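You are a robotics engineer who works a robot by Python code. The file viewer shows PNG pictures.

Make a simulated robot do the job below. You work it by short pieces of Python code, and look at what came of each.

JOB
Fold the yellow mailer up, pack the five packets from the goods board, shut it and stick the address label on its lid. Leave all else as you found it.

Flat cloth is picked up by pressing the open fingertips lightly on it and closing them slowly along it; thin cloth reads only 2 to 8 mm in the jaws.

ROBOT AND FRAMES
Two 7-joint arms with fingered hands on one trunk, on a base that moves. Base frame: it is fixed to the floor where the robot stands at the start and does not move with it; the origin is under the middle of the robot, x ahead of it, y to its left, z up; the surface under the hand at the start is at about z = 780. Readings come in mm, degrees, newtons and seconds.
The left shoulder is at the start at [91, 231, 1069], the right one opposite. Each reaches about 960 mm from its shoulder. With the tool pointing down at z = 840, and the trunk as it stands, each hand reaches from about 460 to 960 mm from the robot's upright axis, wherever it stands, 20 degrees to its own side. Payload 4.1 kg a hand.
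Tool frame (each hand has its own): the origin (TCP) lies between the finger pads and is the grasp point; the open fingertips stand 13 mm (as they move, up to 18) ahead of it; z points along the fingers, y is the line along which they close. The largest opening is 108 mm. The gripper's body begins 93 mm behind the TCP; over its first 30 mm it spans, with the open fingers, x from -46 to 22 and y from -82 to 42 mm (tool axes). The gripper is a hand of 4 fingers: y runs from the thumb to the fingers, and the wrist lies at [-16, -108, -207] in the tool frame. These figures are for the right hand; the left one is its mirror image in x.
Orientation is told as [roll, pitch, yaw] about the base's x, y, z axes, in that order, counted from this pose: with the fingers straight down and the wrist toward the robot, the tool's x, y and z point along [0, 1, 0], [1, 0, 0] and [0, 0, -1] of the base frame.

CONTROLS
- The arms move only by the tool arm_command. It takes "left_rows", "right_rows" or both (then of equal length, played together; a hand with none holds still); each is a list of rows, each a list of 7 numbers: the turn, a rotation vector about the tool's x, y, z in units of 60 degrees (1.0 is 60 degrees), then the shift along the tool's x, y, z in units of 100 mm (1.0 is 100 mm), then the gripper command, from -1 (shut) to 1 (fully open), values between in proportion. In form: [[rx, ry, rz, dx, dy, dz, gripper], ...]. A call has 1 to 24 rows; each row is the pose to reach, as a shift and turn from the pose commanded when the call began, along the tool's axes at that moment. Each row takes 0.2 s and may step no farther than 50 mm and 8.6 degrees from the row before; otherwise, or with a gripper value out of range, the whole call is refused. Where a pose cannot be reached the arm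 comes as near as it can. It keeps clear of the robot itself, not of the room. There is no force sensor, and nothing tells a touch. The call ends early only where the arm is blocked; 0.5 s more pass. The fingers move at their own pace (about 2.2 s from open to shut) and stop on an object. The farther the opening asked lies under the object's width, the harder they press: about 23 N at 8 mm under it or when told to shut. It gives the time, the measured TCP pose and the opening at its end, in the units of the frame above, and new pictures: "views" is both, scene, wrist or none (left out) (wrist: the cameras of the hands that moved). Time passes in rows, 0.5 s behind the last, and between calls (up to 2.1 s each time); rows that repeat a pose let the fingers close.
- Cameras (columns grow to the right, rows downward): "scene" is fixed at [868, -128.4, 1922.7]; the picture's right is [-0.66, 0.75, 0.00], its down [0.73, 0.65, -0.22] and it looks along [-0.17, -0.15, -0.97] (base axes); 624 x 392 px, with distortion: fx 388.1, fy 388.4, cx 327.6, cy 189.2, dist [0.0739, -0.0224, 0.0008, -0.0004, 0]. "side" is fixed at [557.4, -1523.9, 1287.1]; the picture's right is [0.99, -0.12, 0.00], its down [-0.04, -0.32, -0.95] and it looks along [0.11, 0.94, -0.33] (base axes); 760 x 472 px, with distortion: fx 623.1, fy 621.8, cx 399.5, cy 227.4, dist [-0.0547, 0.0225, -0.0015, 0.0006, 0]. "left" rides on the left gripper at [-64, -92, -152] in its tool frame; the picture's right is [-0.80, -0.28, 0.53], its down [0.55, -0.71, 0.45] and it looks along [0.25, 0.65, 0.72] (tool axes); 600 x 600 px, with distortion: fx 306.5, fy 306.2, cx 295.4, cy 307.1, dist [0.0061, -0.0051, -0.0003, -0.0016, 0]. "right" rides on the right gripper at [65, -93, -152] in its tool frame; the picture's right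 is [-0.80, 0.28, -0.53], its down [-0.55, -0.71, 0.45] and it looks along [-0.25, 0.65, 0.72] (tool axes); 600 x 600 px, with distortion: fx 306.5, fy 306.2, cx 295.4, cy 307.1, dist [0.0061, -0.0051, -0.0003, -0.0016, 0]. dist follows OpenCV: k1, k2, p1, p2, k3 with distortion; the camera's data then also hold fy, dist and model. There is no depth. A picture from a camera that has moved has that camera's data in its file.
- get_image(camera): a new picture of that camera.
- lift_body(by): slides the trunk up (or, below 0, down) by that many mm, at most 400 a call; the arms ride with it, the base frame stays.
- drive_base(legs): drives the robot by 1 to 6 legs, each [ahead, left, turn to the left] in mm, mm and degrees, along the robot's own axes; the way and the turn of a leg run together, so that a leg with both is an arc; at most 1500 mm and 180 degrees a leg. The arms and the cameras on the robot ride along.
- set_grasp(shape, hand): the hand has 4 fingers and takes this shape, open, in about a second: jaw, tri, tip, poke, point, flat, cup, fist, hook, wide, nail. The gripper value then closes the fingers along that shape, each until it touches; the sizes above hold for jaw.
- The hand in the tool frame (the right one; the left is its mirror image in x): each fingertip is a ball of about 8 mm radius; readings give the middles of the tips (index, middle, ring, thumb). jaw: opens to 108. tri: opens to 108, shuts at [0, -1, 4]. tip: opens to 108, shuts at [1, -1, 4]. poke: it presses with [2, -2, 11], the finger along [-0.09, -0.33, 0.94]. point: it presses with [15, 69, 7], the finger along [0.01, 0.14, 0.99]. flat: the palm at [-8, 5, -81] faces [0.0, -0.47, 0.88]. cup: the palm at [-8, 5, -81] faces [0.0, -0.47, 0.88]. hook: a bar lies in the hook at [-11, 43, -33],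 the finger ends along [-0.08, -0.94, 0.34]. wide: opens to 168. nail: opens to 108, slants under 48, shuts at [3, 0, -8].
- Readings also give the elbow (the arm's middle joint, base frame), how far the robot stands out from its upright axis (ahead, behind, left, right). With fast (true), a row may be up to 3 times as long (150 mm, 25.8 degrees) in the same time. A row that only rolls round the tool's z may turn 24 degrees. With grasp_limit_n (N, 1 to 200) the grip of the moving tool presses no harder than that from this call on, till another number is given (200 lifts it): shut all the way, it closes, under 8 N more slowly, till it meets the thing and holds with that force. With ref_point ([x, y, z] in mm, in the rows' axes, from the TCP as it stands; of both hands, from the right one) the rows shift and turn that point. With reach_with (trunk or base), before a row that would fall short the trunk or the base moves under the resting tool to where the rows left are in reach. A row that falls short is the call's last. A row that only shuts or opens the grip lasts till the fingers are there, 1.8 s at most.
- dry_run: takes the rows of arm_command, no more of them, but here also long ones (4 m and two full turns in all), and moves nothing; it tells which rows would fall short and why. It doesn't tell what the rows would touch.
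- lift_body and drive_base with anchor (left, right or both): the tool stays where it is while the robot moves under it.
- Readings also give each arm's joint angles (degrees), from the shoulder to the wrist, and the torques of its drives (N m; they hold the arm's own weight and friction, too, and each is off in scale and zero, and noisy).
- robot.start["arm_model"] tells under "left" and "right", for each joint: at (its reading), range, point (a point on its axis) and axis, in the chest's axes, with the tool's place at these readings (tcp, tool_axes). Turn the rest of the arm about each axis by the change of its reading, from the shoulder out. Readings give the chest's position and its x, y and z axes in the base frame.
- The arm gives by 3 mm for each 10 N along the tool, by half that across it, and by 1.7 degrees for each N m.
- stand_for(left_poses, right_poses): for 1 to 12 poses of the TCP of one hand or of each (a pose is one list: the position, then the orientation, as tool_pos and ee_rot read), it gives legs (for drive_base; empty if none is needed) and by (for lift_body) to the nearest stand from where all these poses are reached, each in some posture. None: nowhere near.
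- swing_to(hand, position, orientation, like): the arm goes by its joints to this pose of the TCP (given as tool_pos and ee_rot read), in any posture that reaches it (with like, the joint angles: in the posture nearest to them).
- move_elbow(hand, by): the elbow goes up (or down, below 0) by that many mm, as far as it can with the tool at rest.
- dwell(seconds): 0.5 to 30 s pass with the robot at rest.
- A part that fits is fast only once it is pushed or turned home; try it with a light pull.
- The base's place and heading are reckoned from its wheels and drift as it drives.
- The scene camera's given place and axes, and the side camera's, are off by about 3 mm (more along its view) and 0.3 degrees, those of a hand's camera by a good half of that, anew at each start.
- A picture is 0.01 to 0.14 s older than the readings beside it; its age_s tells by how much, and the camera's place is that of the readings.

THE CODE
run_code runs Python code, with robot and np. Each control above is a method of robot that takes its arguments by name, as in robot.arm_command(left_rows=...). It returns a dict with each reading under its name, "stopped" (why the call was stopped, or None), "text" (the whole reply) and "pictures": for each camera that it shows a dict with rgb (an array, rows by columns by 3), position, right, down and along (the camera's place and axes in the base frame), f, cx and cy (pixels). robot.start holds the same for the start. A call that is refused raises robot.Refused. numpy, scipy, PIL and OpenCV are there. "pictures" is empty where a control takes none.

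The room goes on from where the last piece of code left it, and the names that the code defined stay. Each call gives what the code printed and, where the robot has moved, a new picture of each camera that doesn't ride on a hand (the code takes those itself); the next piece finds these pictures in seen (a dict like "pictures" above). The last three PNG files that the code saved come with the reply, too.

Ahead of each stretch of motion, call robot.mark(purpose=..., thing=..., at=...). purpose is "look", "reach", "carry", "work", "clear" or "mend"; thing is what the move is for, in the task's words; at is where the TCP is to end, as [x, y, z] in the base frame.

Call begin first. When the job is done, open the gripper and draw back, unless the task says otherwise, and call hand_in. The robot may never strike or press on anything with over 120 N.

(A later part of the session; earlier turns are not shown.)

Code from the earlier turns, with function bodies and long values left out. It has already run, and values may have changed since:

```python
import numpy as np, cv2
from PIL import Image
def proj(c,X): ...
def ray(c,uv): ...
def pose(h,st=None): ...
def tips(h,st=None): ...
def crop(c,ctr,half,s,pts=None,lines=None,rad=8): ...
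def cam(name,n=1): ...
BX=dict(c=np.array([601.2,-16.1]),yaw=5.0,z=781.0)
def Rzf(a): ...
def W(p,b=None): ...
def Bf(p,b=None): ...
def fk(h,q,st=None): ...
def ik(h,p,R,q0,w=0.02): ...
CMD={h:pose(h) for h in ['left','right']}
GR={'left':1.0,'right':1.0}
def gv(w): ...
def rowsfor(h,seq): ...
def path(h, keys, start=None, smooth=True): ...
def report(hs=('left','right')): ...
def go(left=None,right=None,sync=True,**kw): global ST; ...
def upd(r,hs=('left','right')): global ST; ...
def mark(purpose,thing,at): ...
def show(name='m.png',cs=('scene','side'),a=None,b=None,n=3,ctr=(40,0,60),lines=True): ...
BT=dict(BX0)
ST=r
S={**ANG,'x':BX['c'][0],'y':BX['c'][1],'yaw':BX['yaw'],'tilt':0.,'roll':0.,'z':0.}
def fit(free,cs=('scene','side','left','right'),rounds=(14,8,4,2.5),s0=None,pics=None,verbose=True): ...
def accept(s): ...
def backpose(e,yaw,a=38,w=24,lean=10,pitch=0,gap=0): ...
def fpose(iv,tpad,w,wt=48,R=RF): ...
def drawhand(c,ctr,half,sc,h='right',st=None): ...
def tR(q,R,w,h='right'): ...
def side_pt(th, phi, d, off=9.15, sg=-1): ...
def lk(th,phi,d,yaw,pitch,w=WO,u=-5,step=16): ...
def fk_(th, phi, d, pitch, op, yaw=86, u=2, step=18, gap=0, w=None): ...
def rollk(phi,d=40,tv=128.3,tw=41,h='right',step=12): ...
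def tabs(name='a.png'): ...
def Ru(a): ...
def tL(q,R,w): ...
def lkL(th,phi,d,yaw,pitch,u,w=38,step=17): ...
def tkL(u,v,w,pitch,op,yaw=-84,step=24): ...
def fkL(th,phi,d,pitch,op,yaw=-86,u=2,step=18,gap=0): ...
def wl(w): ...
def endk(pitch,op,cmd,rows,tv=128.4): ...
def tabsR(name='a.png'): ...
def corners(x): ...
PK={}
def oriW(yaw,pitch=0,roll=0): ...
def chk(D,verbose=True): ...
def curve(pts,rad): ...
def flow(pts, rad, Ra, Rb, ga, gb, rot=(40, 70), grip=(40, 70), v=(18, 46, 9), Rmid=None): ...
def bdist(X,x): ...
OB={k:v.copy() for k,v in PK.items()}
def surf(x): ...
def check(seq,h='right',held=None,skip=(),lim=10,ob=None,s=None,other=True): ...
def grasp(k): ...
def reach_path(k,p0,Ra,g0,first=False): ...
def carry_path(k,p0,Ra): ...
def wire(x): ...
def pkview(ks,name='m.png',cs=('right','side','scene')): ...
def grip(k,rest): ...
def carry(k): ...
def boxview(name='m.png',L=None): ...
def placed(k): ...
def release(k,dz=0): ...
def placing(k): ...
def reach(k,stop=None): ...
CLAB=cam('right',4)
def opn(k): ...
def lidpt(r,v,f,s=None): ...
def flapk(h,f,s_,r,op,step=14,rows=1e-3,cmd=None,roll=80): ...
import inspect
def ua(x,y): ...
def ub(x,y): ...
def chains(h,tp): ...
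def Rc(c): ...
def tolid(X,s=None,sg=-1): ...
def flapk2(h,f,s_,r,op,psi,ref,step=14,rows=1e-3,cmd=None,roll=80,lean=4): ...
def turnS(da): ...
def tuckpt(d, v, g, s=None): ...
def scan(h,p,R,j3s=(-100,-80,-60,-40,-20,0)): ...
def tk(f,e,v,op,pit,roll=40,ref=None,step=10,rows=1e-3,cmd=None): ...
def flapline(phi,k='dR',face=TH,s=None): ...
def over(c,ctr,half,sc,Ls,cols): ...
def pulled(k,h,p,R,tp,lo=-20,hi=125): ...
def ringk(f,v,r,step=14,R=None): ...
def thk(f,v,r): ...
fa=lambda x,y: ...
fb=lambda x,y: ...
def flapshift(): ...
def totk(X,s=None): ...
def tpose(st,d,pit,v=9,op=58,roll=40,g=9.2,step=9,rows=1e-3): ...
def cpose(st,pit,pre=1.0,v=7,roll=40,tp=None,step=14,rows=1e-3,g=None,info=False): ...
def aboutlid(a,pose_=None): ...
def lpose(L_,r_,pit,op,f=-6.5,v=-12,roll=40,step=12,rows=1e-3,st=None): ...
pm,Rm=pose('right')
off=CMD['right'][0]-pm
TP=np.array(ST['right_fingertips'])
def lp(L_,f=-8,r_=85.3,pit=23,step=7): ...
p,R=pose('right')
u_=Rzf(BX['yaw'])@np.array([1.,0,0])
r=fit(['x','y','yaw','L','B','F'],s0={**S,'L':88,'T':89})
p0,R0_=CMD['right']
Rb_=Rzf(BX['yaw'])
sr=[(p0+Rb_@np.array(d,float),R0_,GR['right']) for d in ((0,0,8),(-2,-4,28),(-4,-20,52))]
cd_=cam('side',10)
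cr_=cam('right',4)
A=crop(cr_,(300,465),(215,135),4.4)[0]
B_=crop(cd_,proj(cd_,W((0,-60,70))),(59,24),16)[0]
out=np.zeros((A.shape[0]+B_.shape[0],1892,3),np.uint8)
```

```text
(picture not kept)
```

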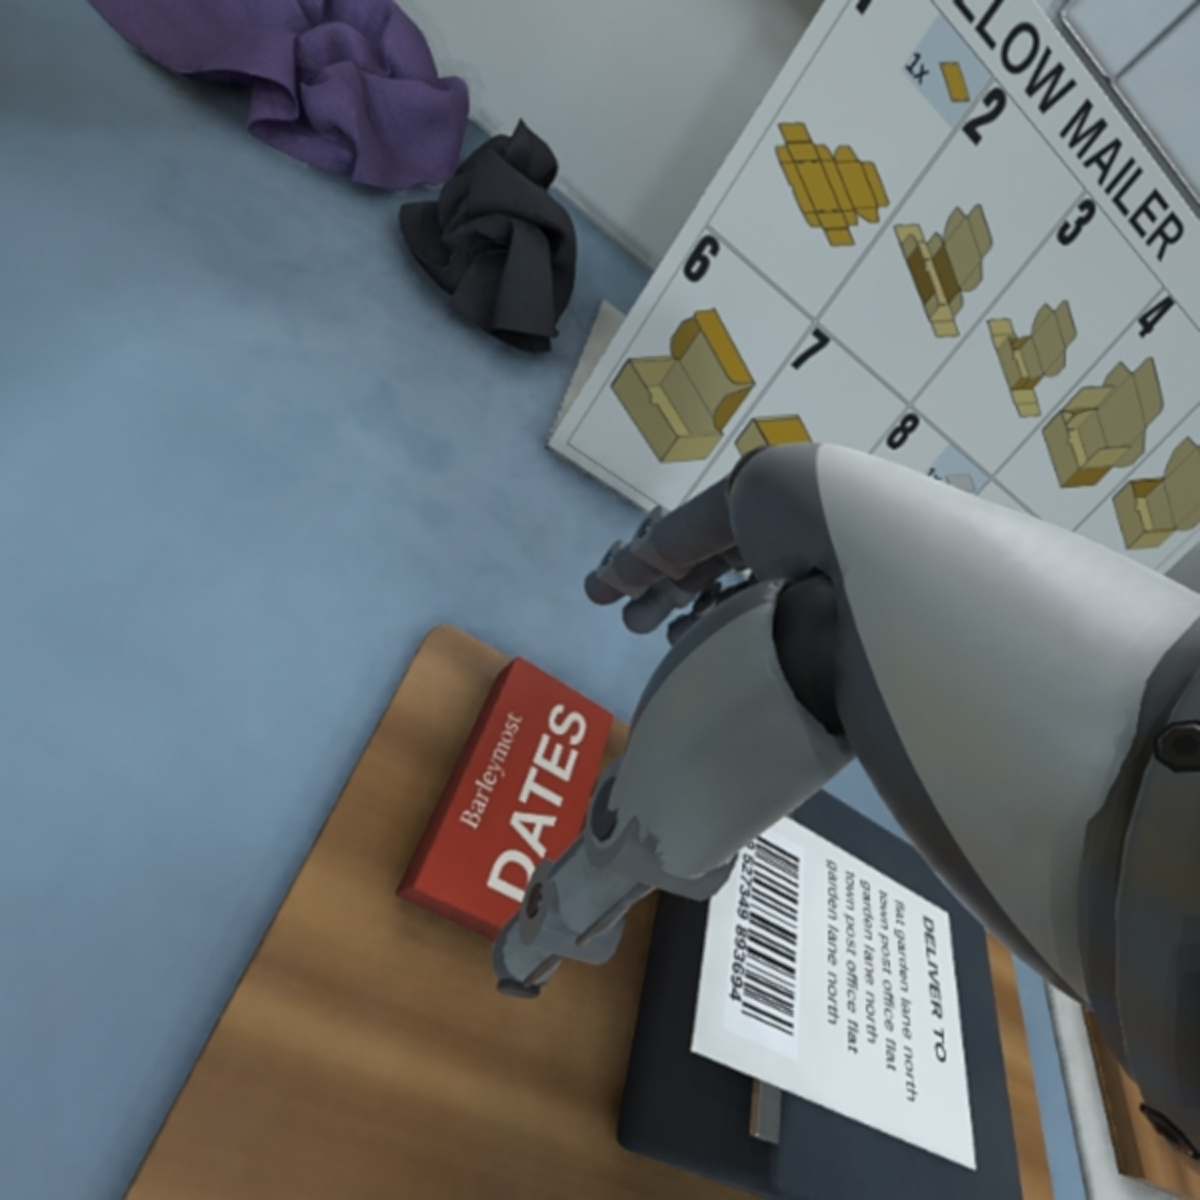

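```python
S.update(L=90.5,B=91.0,T=89,F=84.6)
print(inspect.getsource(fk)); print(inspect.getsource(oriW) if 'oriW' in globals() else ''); print({k:(v if not isinstance(v,dict) else {a:np.round(b,1) for a,b in v.items()}) for k,v in OB.items()}); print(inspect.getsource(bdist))
q=np.array([11.8,30.9,-18,116.7,47.2,-32.8,78.6]); o=fk('right',q); print(np.round(o[2],0),np.round(o[3],2))
cs_=cam('scene',8); cd_=cam('side',10)
lb=PK['label']
def labrect(lb,z=None):
    a_=np.radians(lb[2]); e1=np.array([np.cos(a_),np.sin(a_),0]); e2=np.array([-np.sin(a_),np.cos(a_),0]); c_=np.array([lb[0],lb[1],z or lb[5]])
    return np.array([c_+e1*i*lb[3]/2+e2*j*lb[4]/2 for i,j in ((1,1),(1,-1),(-1,-1),(-1,1),(1,1))])
LR=labrect(lb); print(LR.round(1))
A=over(cs_,proj(cs_,LR[:4].mean(0)),(39,39),12,[LR],[(255,0,0)]); B_=over(cd_,proj(cd_,LR[:4].mean(0)),(39,39),12,[LR],[(255,0,0)])
Image.fromarray(np.hstack([A,B_])).save('m.png')
```

```text
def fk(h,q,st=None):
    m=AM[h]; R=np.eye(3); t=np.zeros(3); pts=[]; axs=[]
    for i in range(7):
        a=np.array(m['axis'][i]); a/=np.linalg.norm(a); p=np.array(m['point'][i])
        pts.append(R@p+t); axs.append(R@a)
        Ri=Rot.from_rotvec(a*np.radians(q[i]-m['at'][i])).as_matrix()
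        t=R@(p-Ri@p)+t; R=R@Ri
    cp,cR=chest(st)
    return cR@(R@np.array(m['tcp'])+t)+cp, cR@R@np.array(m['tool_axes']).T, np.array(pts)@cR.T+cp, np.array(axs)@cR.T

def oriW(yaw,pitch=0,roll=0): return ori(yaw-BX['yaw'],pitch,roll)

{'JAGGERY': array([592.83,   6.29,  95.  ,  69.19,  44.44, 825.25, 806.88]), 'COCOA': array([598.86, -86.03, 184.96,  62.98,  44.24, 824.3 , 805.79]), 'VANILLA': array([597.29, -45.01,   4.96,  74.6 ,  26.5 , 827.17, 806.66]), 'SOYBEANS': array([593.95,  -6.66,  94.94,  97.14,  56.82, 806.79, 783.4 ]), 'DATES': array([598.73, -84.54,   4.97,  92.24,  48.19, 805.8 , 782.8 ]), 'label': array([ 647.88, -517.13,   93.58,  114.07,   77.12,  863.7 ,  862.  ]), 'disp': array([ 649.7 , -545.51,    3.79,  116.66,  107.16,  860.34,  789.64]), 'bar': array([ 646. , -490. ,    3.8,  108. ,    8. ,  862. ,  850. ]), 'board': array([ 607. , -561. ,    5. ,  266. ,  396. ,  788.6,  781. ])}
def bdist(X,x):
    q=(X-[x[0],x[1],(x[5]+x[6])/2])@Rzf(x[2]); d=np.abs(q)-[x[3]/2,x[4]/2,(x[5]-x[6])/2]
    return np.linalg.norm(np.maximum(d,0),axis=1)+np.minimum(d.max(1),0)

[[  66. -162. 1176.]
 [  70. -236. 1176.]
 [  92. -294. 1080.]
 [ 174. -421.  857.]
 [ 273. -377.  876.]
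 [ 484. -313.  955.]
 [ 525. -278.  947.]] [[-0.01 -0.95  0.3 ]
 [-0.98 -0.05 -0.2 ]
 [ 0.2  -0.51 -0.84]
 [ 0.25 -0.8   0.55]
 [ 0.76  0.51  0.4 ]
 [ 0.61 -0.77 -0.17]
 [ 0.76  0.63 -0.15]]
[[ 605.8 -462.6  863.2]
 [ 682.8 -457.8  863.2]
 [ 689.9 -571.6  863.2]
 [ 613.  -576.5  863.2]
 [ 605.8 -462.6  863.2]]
at 452 s; pictures: m.png
```

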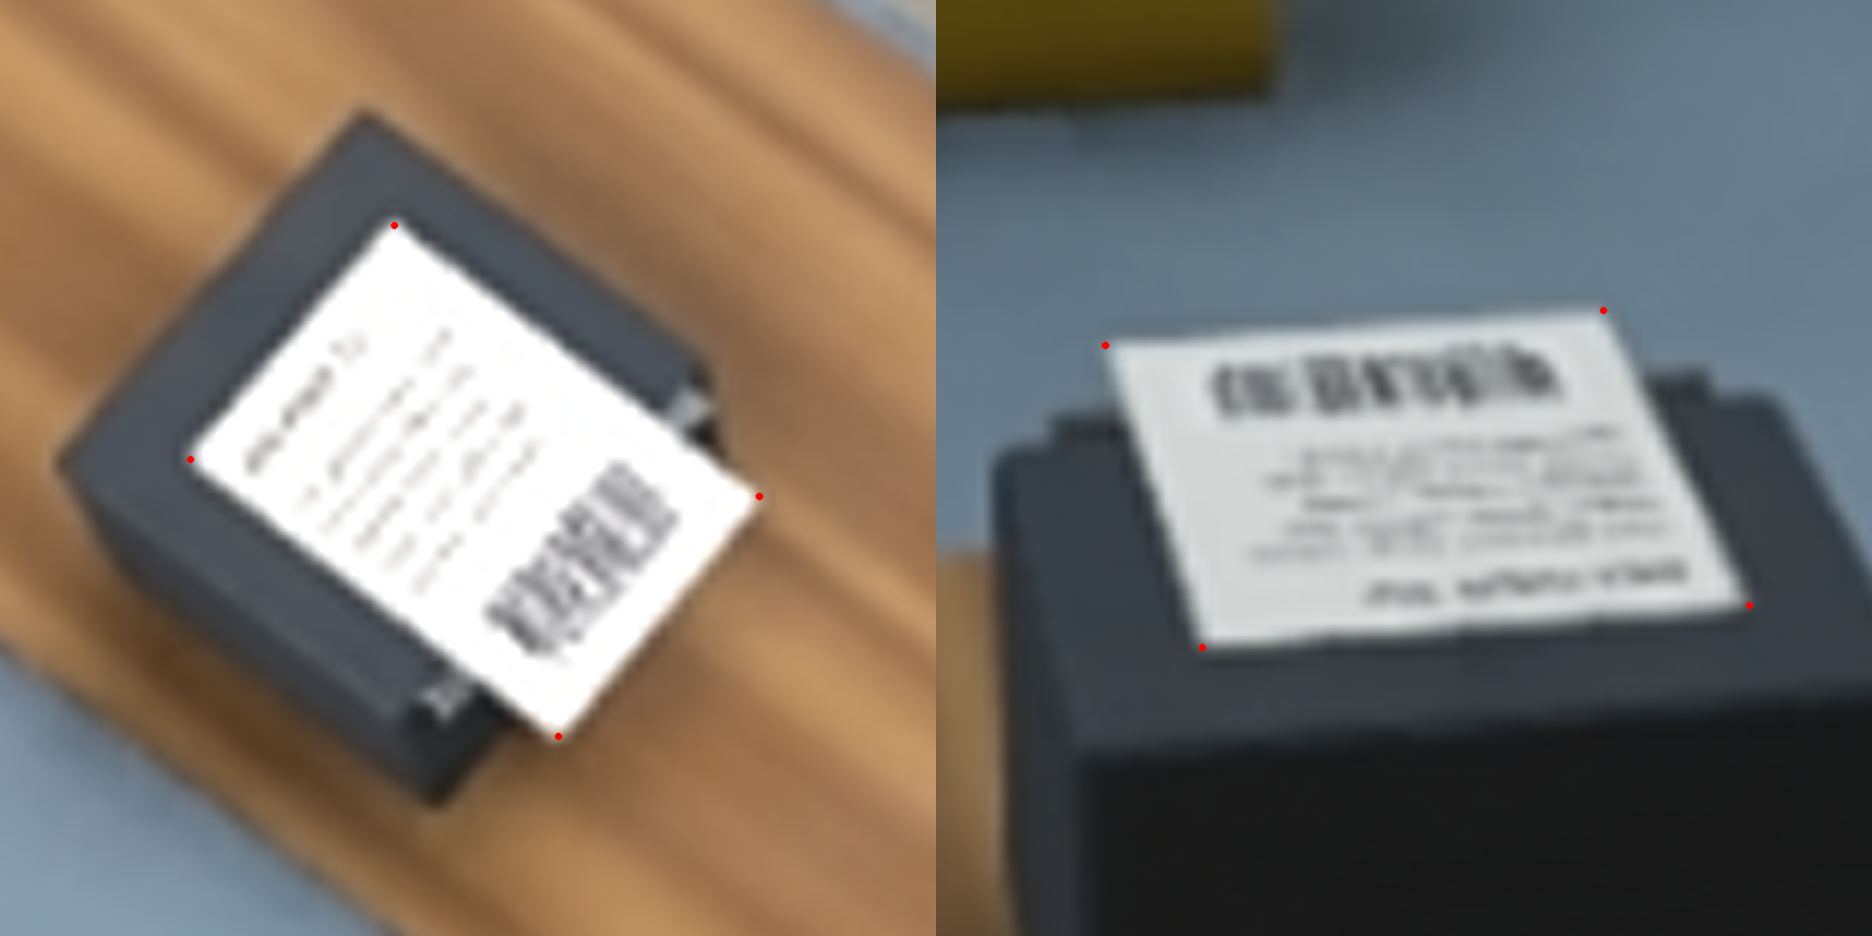

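```python
e1=np.array([np.cos(np.radians(lb[2])),np.sin(np.radians(lb[2])),0]); Lc=np.array([lb[0],lb[1],863.0]); Lend=Lc+e1*lb[3]/2
def armballs(h,q):
    p_,R_,P,A=fk(h,q); a6=A[5]*(1 if h=='right' else -1); w=P[5]
    # wrist centre = the point of axis 6 nearest to axis 7
    t=np.linalg.lstsq(np.c_[A[5],-A[6]],P[6]-P[5],rcond=None)[0]; w=P[5]+A[5]*t[0]
    B_=[(w+a6*k,42) for k in (10,-20,-50,-70)]+[(w+(P[6]-w)*k,36) for k in (1,1.6)]+[(w-a6*60*(1-k)+(P[4]-w)*k,36) for k in (0.25,0.5,0.75,1)]+[(P[3],55)]
    return np.array([b[0] for b in B_]),np.array([b[1] for b in B_]),w
def armclear(h,q):
    X,r_,w=armballs(h,q); bx=np.array([S['x'],S['y'],S['yaw'],164,238,861,781]); d=X[:,2]-r_-781; d[Bf(X,BT)[:,0]<-186-r_]=999
    return 'wrist %s table %.0f box %.0f board %.0f disp %.0f'%(w.round(0).tolist(),d.min(),(bdist(X,bx)-r_).min(),(bdist(X,OB['board'])-r_).min(),(bdist(X,OB['disp'])-r_).min())
for yaw,pit in ((-86.4,63),(-86.4,55),(-60,63),(-45,63)):
    R=oriW(yaw,pit); p=Lend-e1*13; print(yaw,pit)
    for j3 in (-70,-50,-30,-10,10):
        o=scan('right',p,R,(j3,))[0]; qq=np.array(eval(o.split(']')[0]+']'),float); print('  ',o,armclear('right',qq),fk('right',qq)[3][5].round(2))
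```

```text
-86.4 63
   [44, 37, -70, 66, -19, -126, 116] ez965 wrist [615.0, -241.0, 860.0] table -25 box 65 board 51 disp 130 [0.43 0.18 0.88]
   [37, 30, -50, 62, -41, -118, 105] ez921 wrist [616.0, -235.0, 864.0] table -25 box 60 board 45 disp 137 [0.25 0.18 0.95]
   [32, 22, -30, 59, -62, -108, 99] ez886 wrist [617.0, -240.0, 866.0] table -26 box 64 board 45 disp 132 [0.13 0.18 0.98]
   [29, 12, -10, 57, -82, -97, 95] ez863 wrist [615.0, -238.0, 858.0] table -33 box 62 board 57 disp 133 [0.09 0.18 0.98]
   [29, 2, 10, 58, -101, -85, 96] ez855 wrist [615.0, -237.0, 864.0] table -28 box 61 board 62 disp 135 [0.08 0.18 0.98]
-86.4 55
   [45, 40, -70, 73, -10, -126, 118] ez982 wrist [613.0, -243.0, 889.0] table 4 box 70 board 70 disp 129 [0.48 0.06 0.88]
   [37, 33, -50, 68, -33, -119, 105] ez931 wrist [614.0, -246.0, 890.0] table -0 box 73 board 55 disp 127 [0.26 0.06 0.96]
   [32, 23, -30, 65, -54, -109, 96] ez890 wrist [615.0, -238.0, 896.0] table 3 box 65 board 56 disp 136 [0.1  0.03 0.99]
   [29, 13, -10, 63, -74, -97, 91] ez864 wrist [614.0, -246.0, 894.0] table 1 box 73 board 70 disp 128 [0.01 0.04 1.  ]
   [29, 2, 10, 62, -93, -85, 90] ez856 wrist [613.0, -246.0, 888.0] table -5 box 73 board 70 disp 127 [0.   0.04 1.  ]
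-60 63
   [35, 50, -70, 86, -33, -109, 117] ez975 wrist [514.0, -283.0, 860.0] table -24 box 103 board 20 disp 105 [0.32 0.36 0.88]
   [25, 42, -50, 83, -49, -99, 106] ez918 wrist [514.0, -279.0, 859.0] table -30 box 100 board 19 disp 110 [0.16 0.29 0.94]
   [18, 31, -30, 81, -65, -86, 98] ez865 wrist [517.0, -278.0, 864.0] table -27 box 100 board 27 disp 111 [0.03 0.23 0.97]
   [14, 17, -10, 80, -82, -70, 94] ez826 wrist [517.0, -278.0, 866.0] table -26 box 100 board 37 disp 112 [-0.05  0.19  0.98]
   [14, 2, 10, 80, -100, -53, 94] ez811 wrist [517.0, -276.0, 865.0] table -26 box 98 board 39 disp 113 [-0.04  0.18  0.98]
-45 63
   [31, 57, -70, 92, -41, -96, 121] ez994 wrist [470.0, -319.0, 862.0] table -20 box 139 board -14 disp 94 [0.25 0.48 0.84]
   [20, 50, -50, 90, -52, -86, 112] ez937 wrist [470.0, -321.0, 863.0] table -24 box 143 board -13 disp 92 [0.15 0.38 0.91]
   [11, 38, -30, 88, -65, -73, 103] ez877 wrist [466.0, -321.0, 857.0] table -32 box 143 board -8 disp 93 [0.05 0.29 0.96]
   [7, 22, -10, 87, -79, -55, 97] ez827 wrist [469.0, -316.0, 861.0] table -31 box 140 board 1 disp 96 [-0.04  0.2   0.98]
   [7, 6, 10, 87, -96, -36, 96] ez802 wrist [468.0, -320.0, 862.0] table -30 box 144 board -2 disp 94 [-0.05  0.2   0.98]
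at 452 s; pictures: none, as the robot has not moved
```

```python
def armballs(h,q):
    p_,R_,P,A=fk(h,q); a6=A[5]*(1 if h=='right' else -1)
    t=np.linalg.lstsq(np.c_[A[5],-A[6]],P[6]-P[5],rcond=None)[0]; w=P[5]+A[5]*t[0]
    n1=np.cross(a6,[1,0.3,0.2]); n1/=np.linalg.norm(n1); n2=np.cross(a6,n1)
    B_=[(w+a6*k+28*(np.cos(t_)*n1+np.sin(t_)*n2),8) for k in (24,-10,-45,-80,-108) for t_ in np.arange(8)*np.pi/4]
    B_+=[(w+(P[6]-w)*k,36) for k in (1,1.6)]+[(w-a6*72*min(1,1.5*(1-k))+(P[4]-w)*k,36) for k in (0.2,0.4,0.6,0.8,1)]+[(P[3],58)]
    return np.array([b[0] for b in B_]),np.array([b[1] for b in B_]),w
def armpath(h,seq,every=2,q=None):
    q=np.array(ST[h+'_joint angles'],float) if q is None else q
    for i,(p,R,g) in enumerate(seq):
        q,e=ik(h,p,R,q)
        if i%every==0 or i==len(seq)-1 or e>1: print(i,p.round(0).tolist(),q.round(0).astype(int).tolist(),'e%.0f'%e,armclear(h,q))
    return q
OBX={k:OB[k] for k in ('label','disp','bar','board')}
yawL=lb[2]-180; Rp=oriW(yawL,48); Pp=Lend-e1*16+[0,0,2.3]; Ppre=Pp+e1*34+[0,0,2]
p0,R0_=CMD['right']
pts=[p0,p0+[15,-90,35],np.array([590,-400,925.]),Ppre+e1*10+[-8,0,6],Ppre]
sa=flow(pts,45,R0_,Rp,1.0,gv(36),rot=(25,8),grip=(60,40),v=(22,46,12))
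sb=path('right',[(Pp,Rp,None,12)],start=sa[-1])
print(len(sa),len(sb),check(sa+sb,'right',ob=OBX,lim=22,other=False))
qp=armpath('right',sa+sb)
print(robot.dry_run(right_rows=rowsfor('right',(sa+sb)[:24]))['text'])
```

```text
17 3 {'label': (9.2, 19, 'thumb2.8'), 'bar': (12.0, 19, 'index3.0'), 'disp': (13.5, 19, 'index3.0')}
0 [514.0, -51.0, 923.0] [17, 41, -48, 136, -4, -52, 85] e0 wrist [358.0, -198.0, 1018.0] table 171 box 111 board 202 disp 328
2 [523.0, -105.0, 941.0] [18, 42, -48, 141, -10, -71, 88] e0 wrist [339.0, -199.0, 1051.0] table 200 box 145 board 206 disp 327
4 [535.0, -162.0, 944.0] [18, 39, -45, 141, -16, -87, 86] e0 wrist [337.0, -195.0, 1064.0] table 210 box 159 board 201 disp 327
6 [548.0, -219.0, 940.0] [18, 35, -42, 137, -23, -98, 83] e0 wrist [351.0, -190.0, 1062.0] table 209 box 159 board 190 disp 323
8 [562.0, -276.0, 935.0] [19, 32, -39, 130, -30, -105, 80] e0 wrist [380.0, -186.0, 1053.0] table 203 box 129 board 173 disp 303
10 [575.0, -333.0, 930.0] [18, 24, -30, 119, -42, -105, 72] e0 wrist [424.0, -189.0, 1037.0] table 126 box 81 board 156 disp 270
12 [590.0, -388.0, 922.0] [20, 20, -23, 105, -52, -104, 72] e0 wrist [482.0, -201.0, 1012.0] table 66 box 49 board 128 disp 227
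14 [621.0, -422.0, 889.0] [26, 15, -18, 84, -61, -104, 80] e0 wrist [563.0, -207.0, 959.0] table 33 box 20 board 99 disp 185
16 [643.0, -442.0, 867.0] [30, 13, -15, 68, -65, -103, 87] e0 wrist [613.0, -217.0, 925.0] table 12 box 40 board 89 disp 161
18 [645.0, -465.0, 866.0] [30, 15, -14, 68, -64, -101, 88] e0 wrist [614.0, -240.0, 924.0] table 12 box 63 board 74 disp 139
19 [645.0, -476.0, 865.0] [30, 16, -13, 67, -63, -100, 88] e0 wrist [615.0, -251.0, 923.0] table 11 box 74 board 67 disp 128
every row is in reach
right fingertips at the last pose, as now bent (base frame): [[655.0, -510.0, 897.0], [637.0, -511.0, 897.0], [620.0, -510.0, 901.0], [638.0, -448.0, 829.0]]
at 452 s; pictures: scene, side
```

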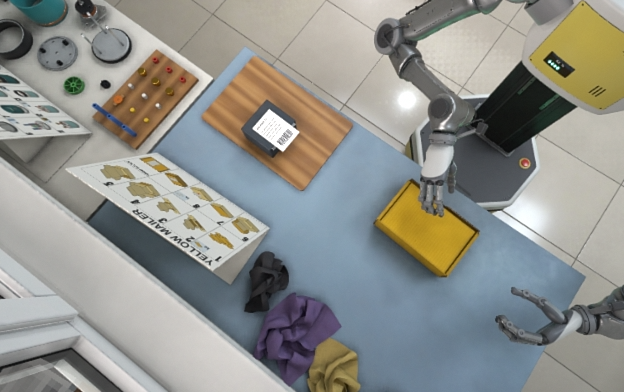

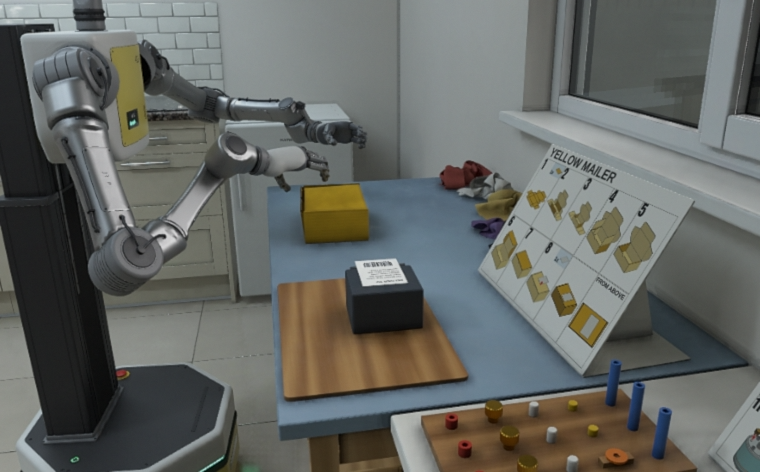

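```python
def armclear(h,q):
    X,r_,w=armballs(h,q); bx=np.array([S['x'],S['y'],S['yaw'],164,238,861,781]); Y=Bf(X,BT); d=np.hypot(np.maximum(0,X[:,2]-781),np.maximum(0,-186-Y[:,0]))-r_
    return 'wrist %s table %.0f(%d) box %.0f board %.0f'%(w.round(0).tolist(),d.min(),d.argmin(),(bdist(X,bx)-r_).min(),(bdist(X,OB['board'])-r_).min())
Ppre=Pp+e1*30+[0,0,10]
pts=[p0,p0+[25,-90,30],np.array([600,-425,935.]),Ppre+e1*4+[-4,0,14],Ppre]
sa=flow(pts,45,R0_,Rp,1.0,gv(40),rot=(40,12),grip=(60,40),v=(22,46,12))
print(len(sa),check(sa,'right',ob=OBX,lim=22,other=False)); armpath('right',sa,2)
mark('reach','address label',Ppre)
r=robot.set_grasp(shape='tri',hand='right'); upd(r,()); GR['right']=1.0; print(np.round(ST['right_fingertips'],1)); report()
print(robot.dry_run(right_rows=rowsfor('right',sa))['text'])
```

```text
18 {'label': (21.6, 17, 'index3.0')}
0 [517.0, -50.0, 921.0] [17, 41, -48, 135, -4, -51, 85] e0 wrist [362.0, -199.0, 1015.0] table 169(41) box 108 board 201
2 [531.0, -104.0, 937.0] [18, 44, -47, 139, -7, -64, 89] e0 wrist [353.0, -212.0, 1044.0] table 188(37) box 136 board 207
4 [544.0, -158.0, 942.0] [19, 43, -45, 140, -12, -80, 89] e0 wrist [348.0, -209.0, 1059.0] table 191(43) box 154 board 205
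6 [555.0, -213.0, 941.0] [19, 40, -43, 138, -18, -93, 87] e0 wrist [356.0, -202.0, 1062.0] table 179(43) box 160 board 193
8 [567.0, -268.0, 939.0] [21, 38, -42, 132, -24, -103, 85] e0 wrist [378.0, -197.0, 1059.0] table 157(43) box 142 board 177
10 [578.0, -322.0, 938.0] [20, 30, -34, 123, -34, -106, 77] e0 wrist [415.0, -197.0, 1049.0] table 125(43) box 99 board 156
12 [590.0, -377.0, 936.0] [21, 23, -25, 111, -47, -105, 71] e0 wrist [464.0, -205.0, 1034.0] table 92(44) box 73 board 136
14 [609.0, -426.0, 923.0] [24, 19, -19, 95, -56, -104, 74] e0 wrist [530.0, -220.0, 1002.0] table 62(44) box 47 board 104
16 [637.0, -442.0, 888.0] [30, 14, -15, 73, -65, -104, 84] e0 wrist [604.0, -218.0, 947.0] table 29(43) box 40 board 91
17 [643.0, -446.0, 875.0] [31, 13, -14, 69, -65, -103, 86] e0 wrist [613.0, -221.0, 933.0] table 19(43) box 44 board 88
[[ 10.3  60.6   3.2]
 [ -9.5  62.3   4.1]
 [-27.4  -9.1 -56.9]
 [ -6.7 -61.1   2.6]]
left box [ 55.3 245.9 175.7] err [ 1.9 -0.7  0.4] rot err [-0.3 -0.1 -0.1] w 58.7 q [17.5, 64.4, -26.5, 112.6, 120.8, -8.9, 25.2]
right box [-69.9 -10.4 132.1] err [-0.9 -0.6  0. ] rot err [-0.2  0.1  0.1] w 103.1 q [16.6, 36.3, -50.3, 135.1, -6.7, -54.0, 83.2]
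every row is in reach
right fingertips at the last pose, as now bent (base frame): [[656.0, -490.0, 918.0], [637.0, -492.0, 919.0], [613.0, -401.0, 908.0], [633.0, -408.0, 829.0]]
at 453 s; pictures: scene, side
```

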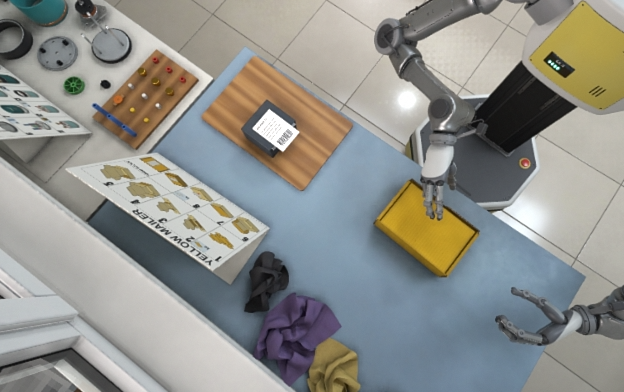

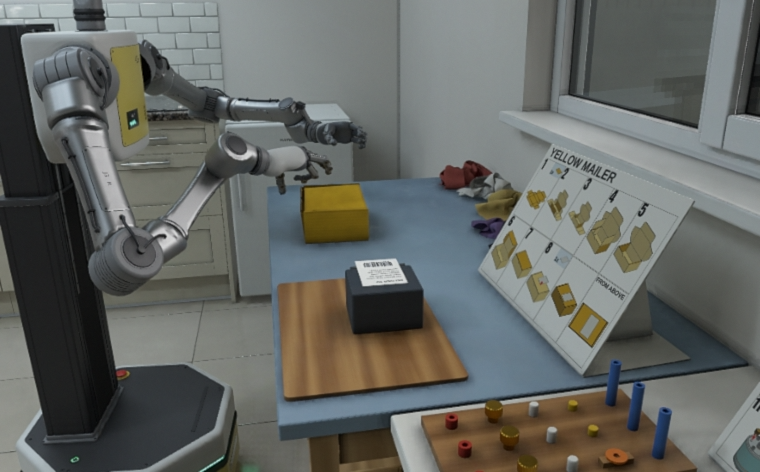

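```python
mark('reach','address label',Ppre)
go(right=sa)
print(np.round(ST['right_fingertips'],1), armclear('right',np.array(ST['right_joint angles'])))
cd_=cam('side',6); cr_=cam('right',4); cl_=cam('left',3); cs_=cam('scene',6)
A=crop(cd_,proj(cd_,np.array([560,-330,860.])),(118,59),8)[0]
B_=over(cr_,(300,300),(300,300),1.57,[LR],[(255,0,0)]); C_=crop(cs_,proj(cs_,np.array([600,-330,860.])),(94,94),5)[0]
out=np.zeros((944+942,1888,3),np.uint8); out[:944]=A; out[944:,:942]=B_; out[944:944+940,944:944+940]=C_
Image.fromarray(out).save('m.png')
```

```text
left box [ 55.1 246.1 175.7] err [ 1.7 -0.5  0.4] rot err [-0.3 -0.1 -0.1] w 58.7 q [17.9, 65.0, -27.0, 112.4, 124.2, -8.6, 22.3]
right box [  54.6 -433.9   95.3] err [-0.4 -0.7  1. ] rot err [-0.  -0.  -0.1] w 38.8 q [30.1, 12.8, -12.9, 70.1, -66.7, -102.8, 85.2]
[[  9.6  27.3   4.1]
 [-10.2  28.2   4.4]
 [-27.   -7.1 -60.1]
 [ -2.6 -28.4   2.8]] wrist [610.0, -221.0, 937.0] table 20(43) box 44 board 91
at 457 s; pictures: scene, side, m.png
```

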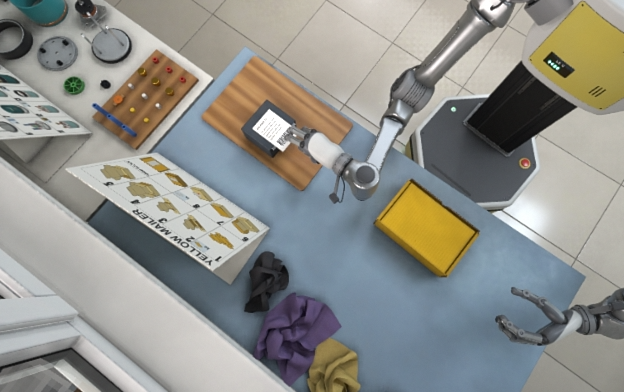

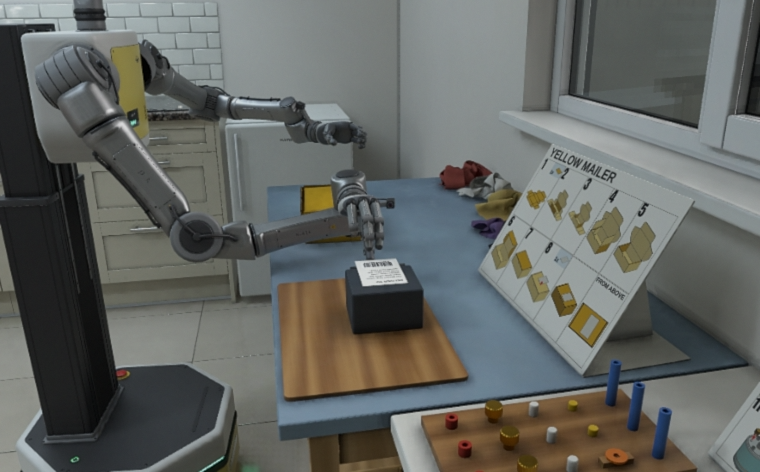

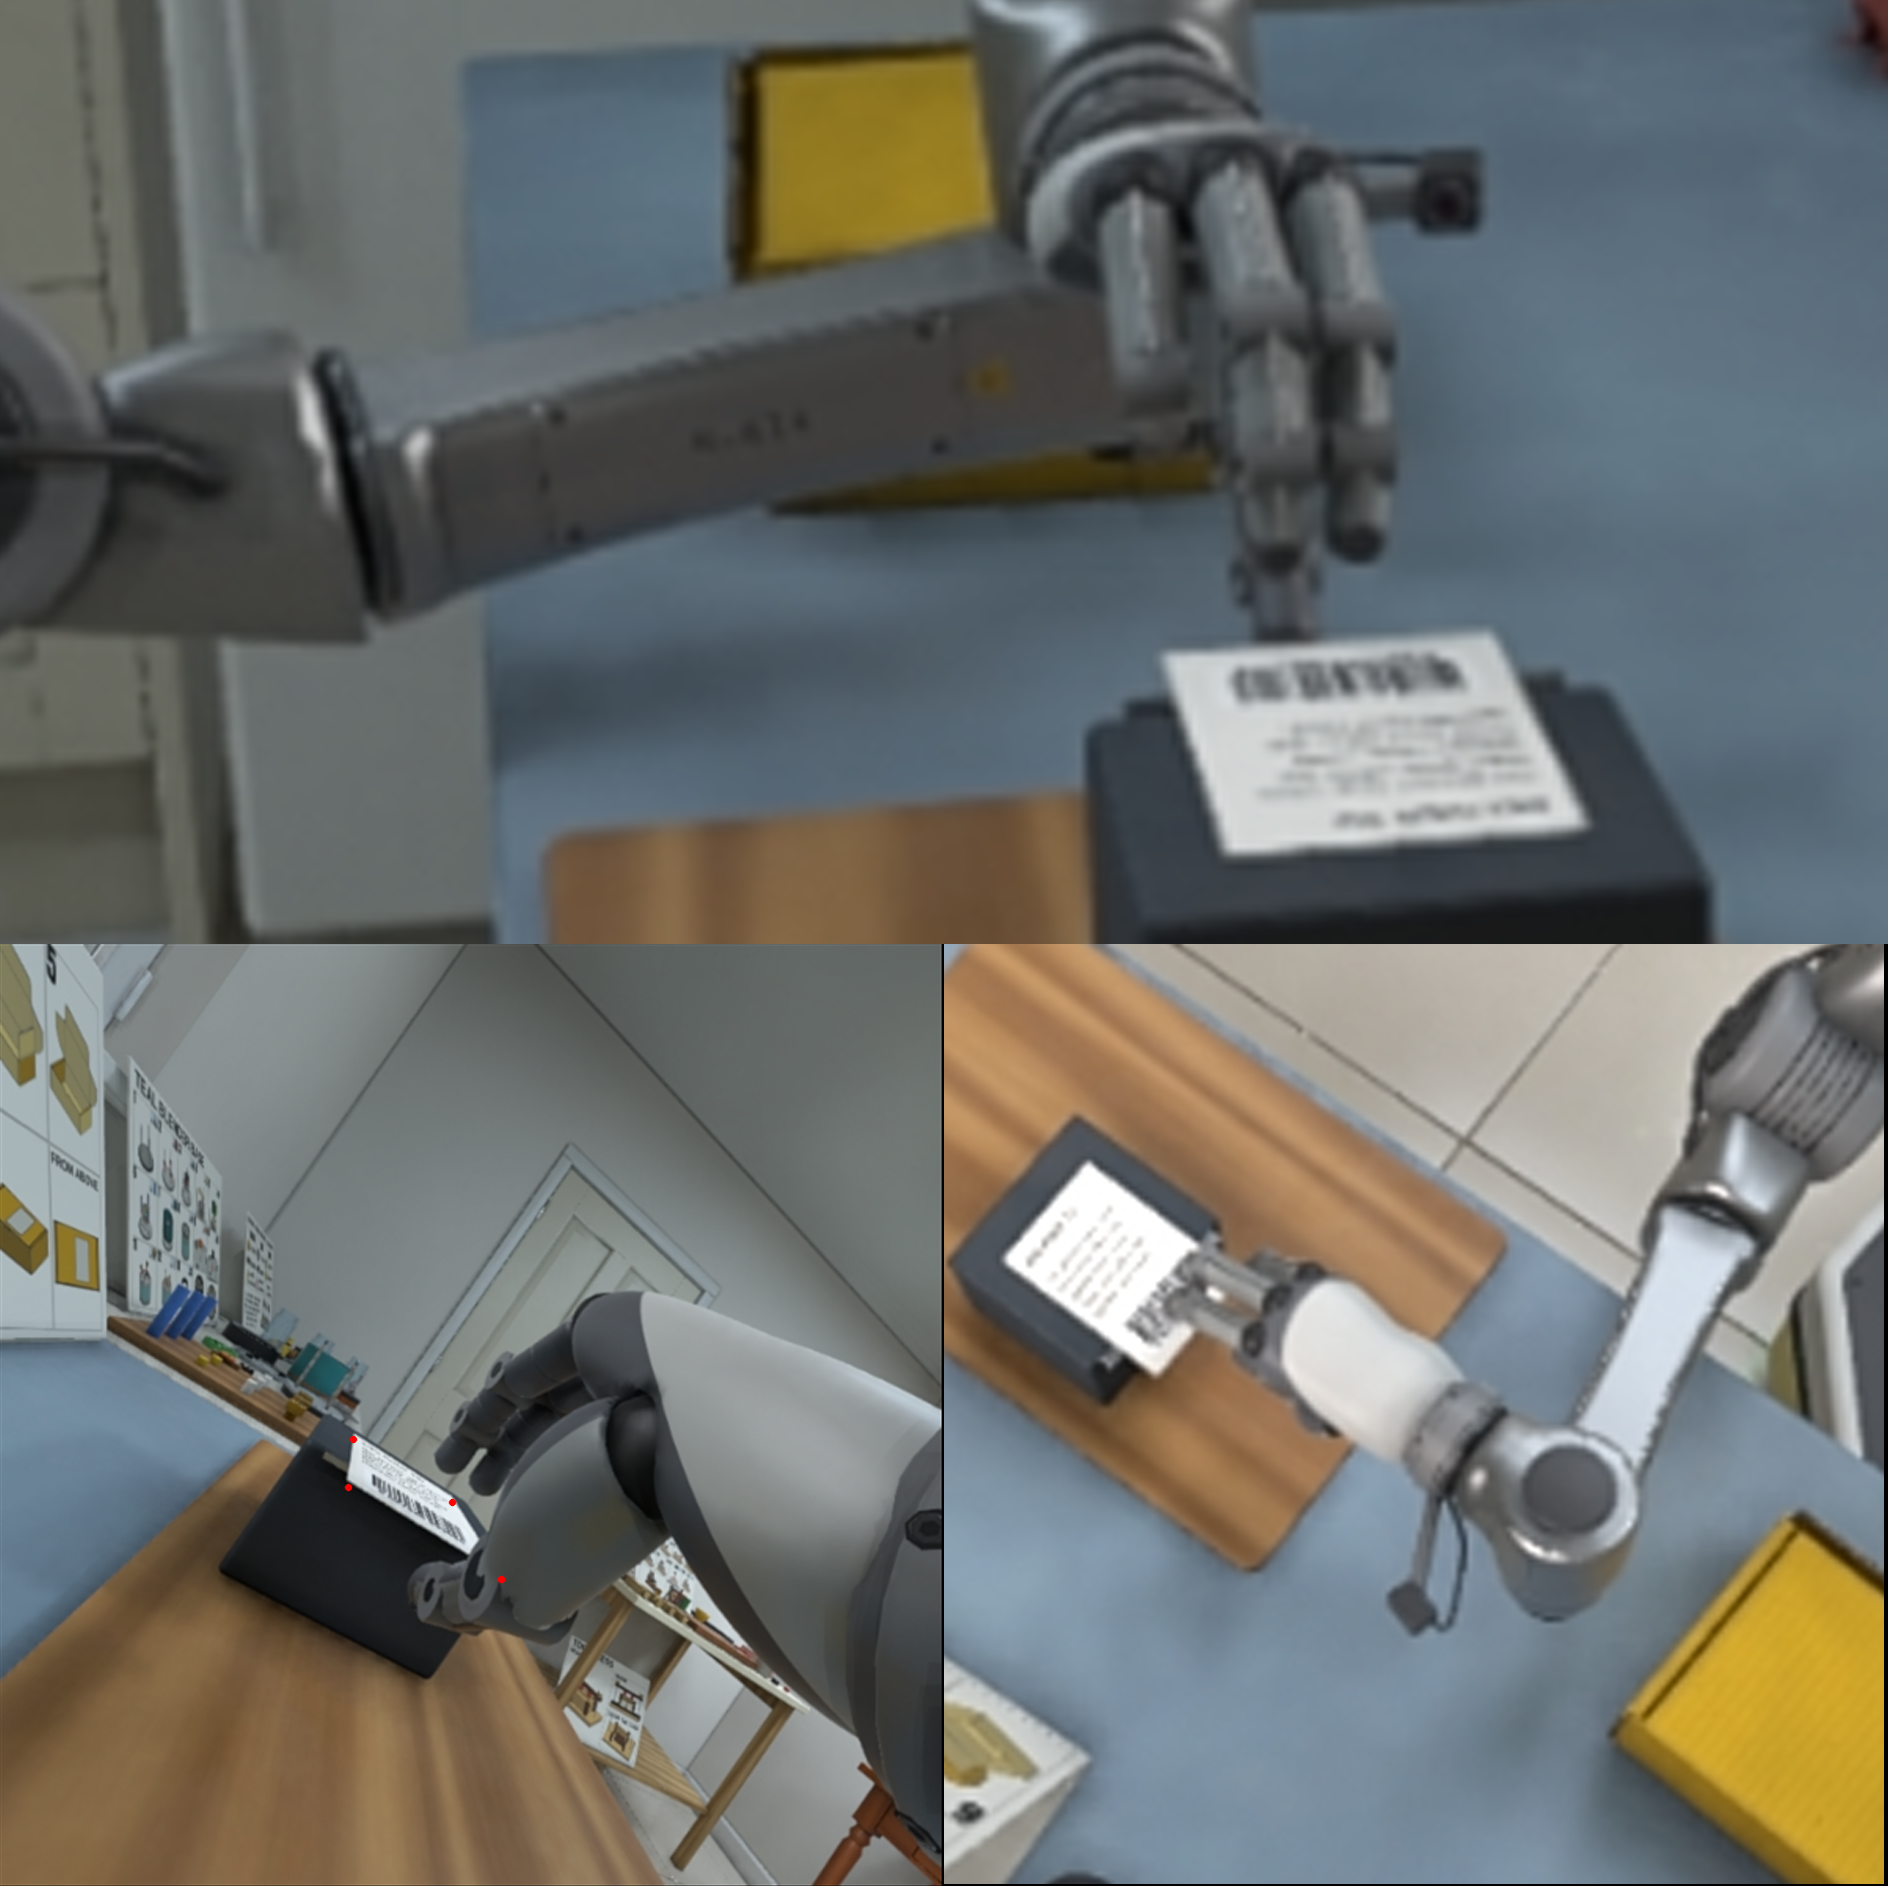

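```python
c0=proj(cd_,np.array([560,-330,860.])); x0,y0=int(c0[0]-118),int(c0[1]-59)
for px,yy in (((370,640),-275),((490,575),-265),((750,512),-258),((1000,460),-252),((1150,455),-250)):
    d=ray(cd_,(x0+px[0]/8,y0+px[1]/8)); print(px,(cd_['position']+d*(yy-cd_['position'][1])/d[1]).round(0))
im,(xb,yb,sc)=crop(cr_,(255,350),(60,60),14); 
for X in LR: cv2.circle(im,tuple(((proj(cr_,X)-[xb,yb])*sc).round().astype(int).tolist()),5,(255,0,0),-1)
Image.fromarray(im).save('m.png'); print(xb,yb,cr_['position'])
```

```text
(370, 640) [ 406. -275.  802.]
(490, 575) [ 437. -265.  815.]
(750, 512) [ 506. -258.  827.]
(1000, 460) [ 573. -252.  837.]
(1150, 455) [ 614. -250.  836.]
195 290 [ 695.36 -268.17  907.91]
at 457 s; pictures: m.png
```

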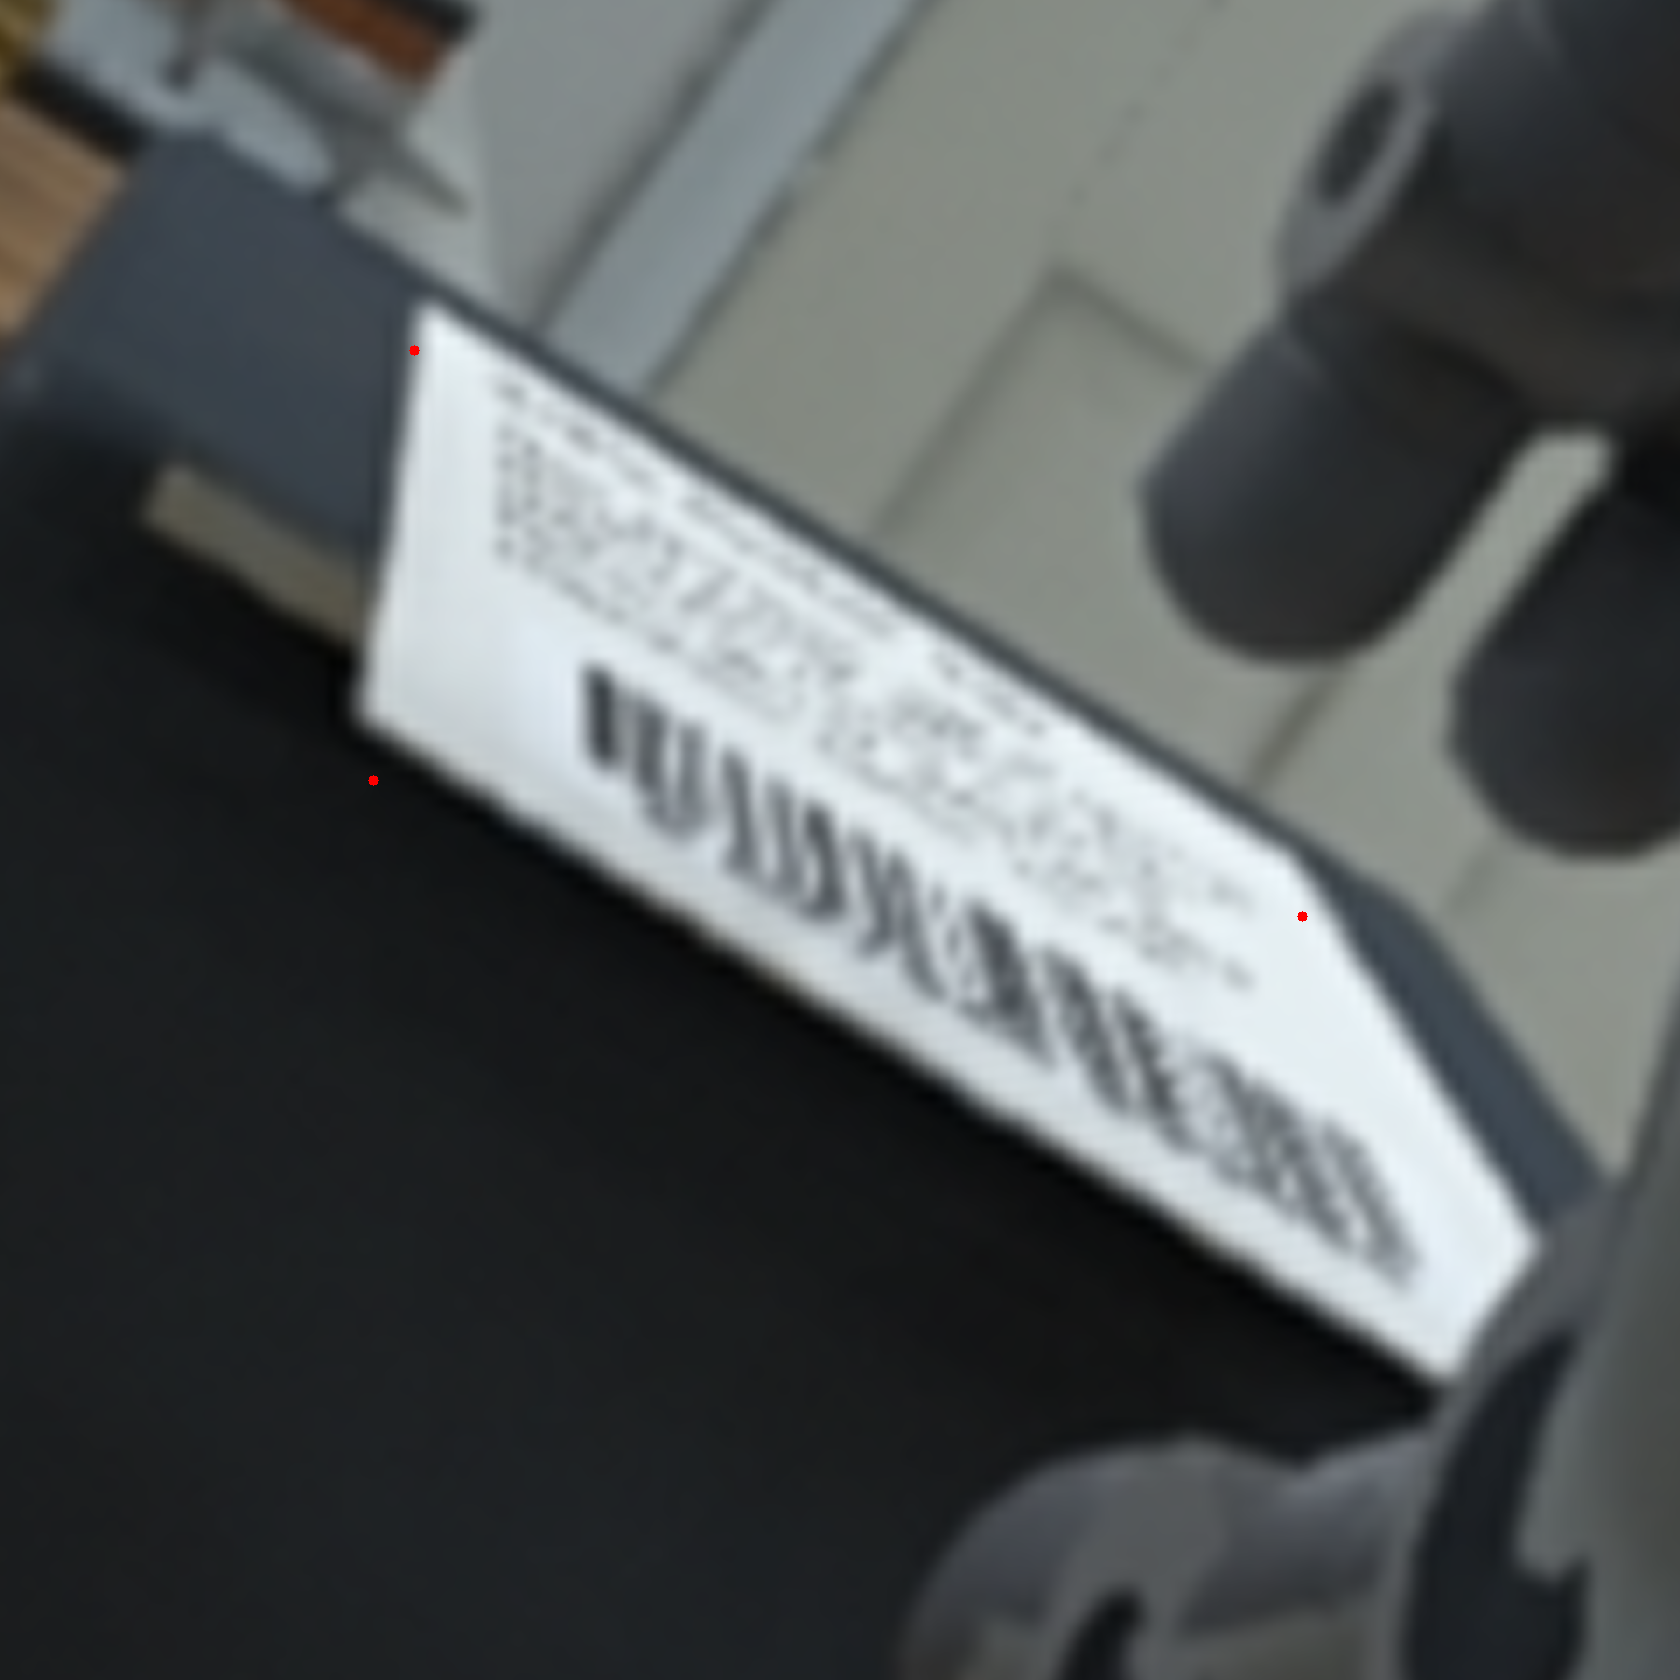

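```python
import cv2
from PIL import Image
cr=cam('right'); cs_=cam('scene'); cd=cam('side')
Image.fromarray(cv2.resize(cr['rgb'].astype(np.uint8),None,fx=1.6,fy=1.6,interpolation=cv2.INTER_CUBIC)).save('r.png')
Image.fromarray(cv2.resize(cs_['rgb'].astype(np.uint8),None,fx=2.4,fy=2.4,interpolation=cv2.INTER_CUBIC)).save('s.png')
Image.fromarray(cv2.resize(cd['rgb'].astype(np.uint8),None,fx=2,fy=2,interpolation=cv2.INTER_CUBIC)).save('d.png')
report(); print(tips('right').round(1)); print(ST['right_fingertips'])
```

```text
left box [ 55.1 246.1 175.7] err [ 1.7 -0.5  0.4] rot err [-0.3 -0.1 -0.1] w 58.7 q [17.9, 65.0, -27.0, 112.4, 124.2, -8.6, 22.3]
right box [  54.6 -433.9   95.3] err [-0.4 -0.7  1. ] rot err [-0.  -0.  -0.1] w 38.8 q [30.1, 12.8, -12.9, 70.1, -66.7, -102.8, 85.2]
[[ 654.  -467.6  893.8]
 [ 634.3 -469.6  894.3]
 [ 613.1 -399.2  911.2]
 [ 639.5 -430.2  853.3]]
[[9.6, 27.3, 4.1], [-10.2, 28.2, 4.4], [-27.0, -7.1, -60.1], [-2.6, -28.4, 2.8]]
at 457 s; pictures: r.png, s.png, d.png
```

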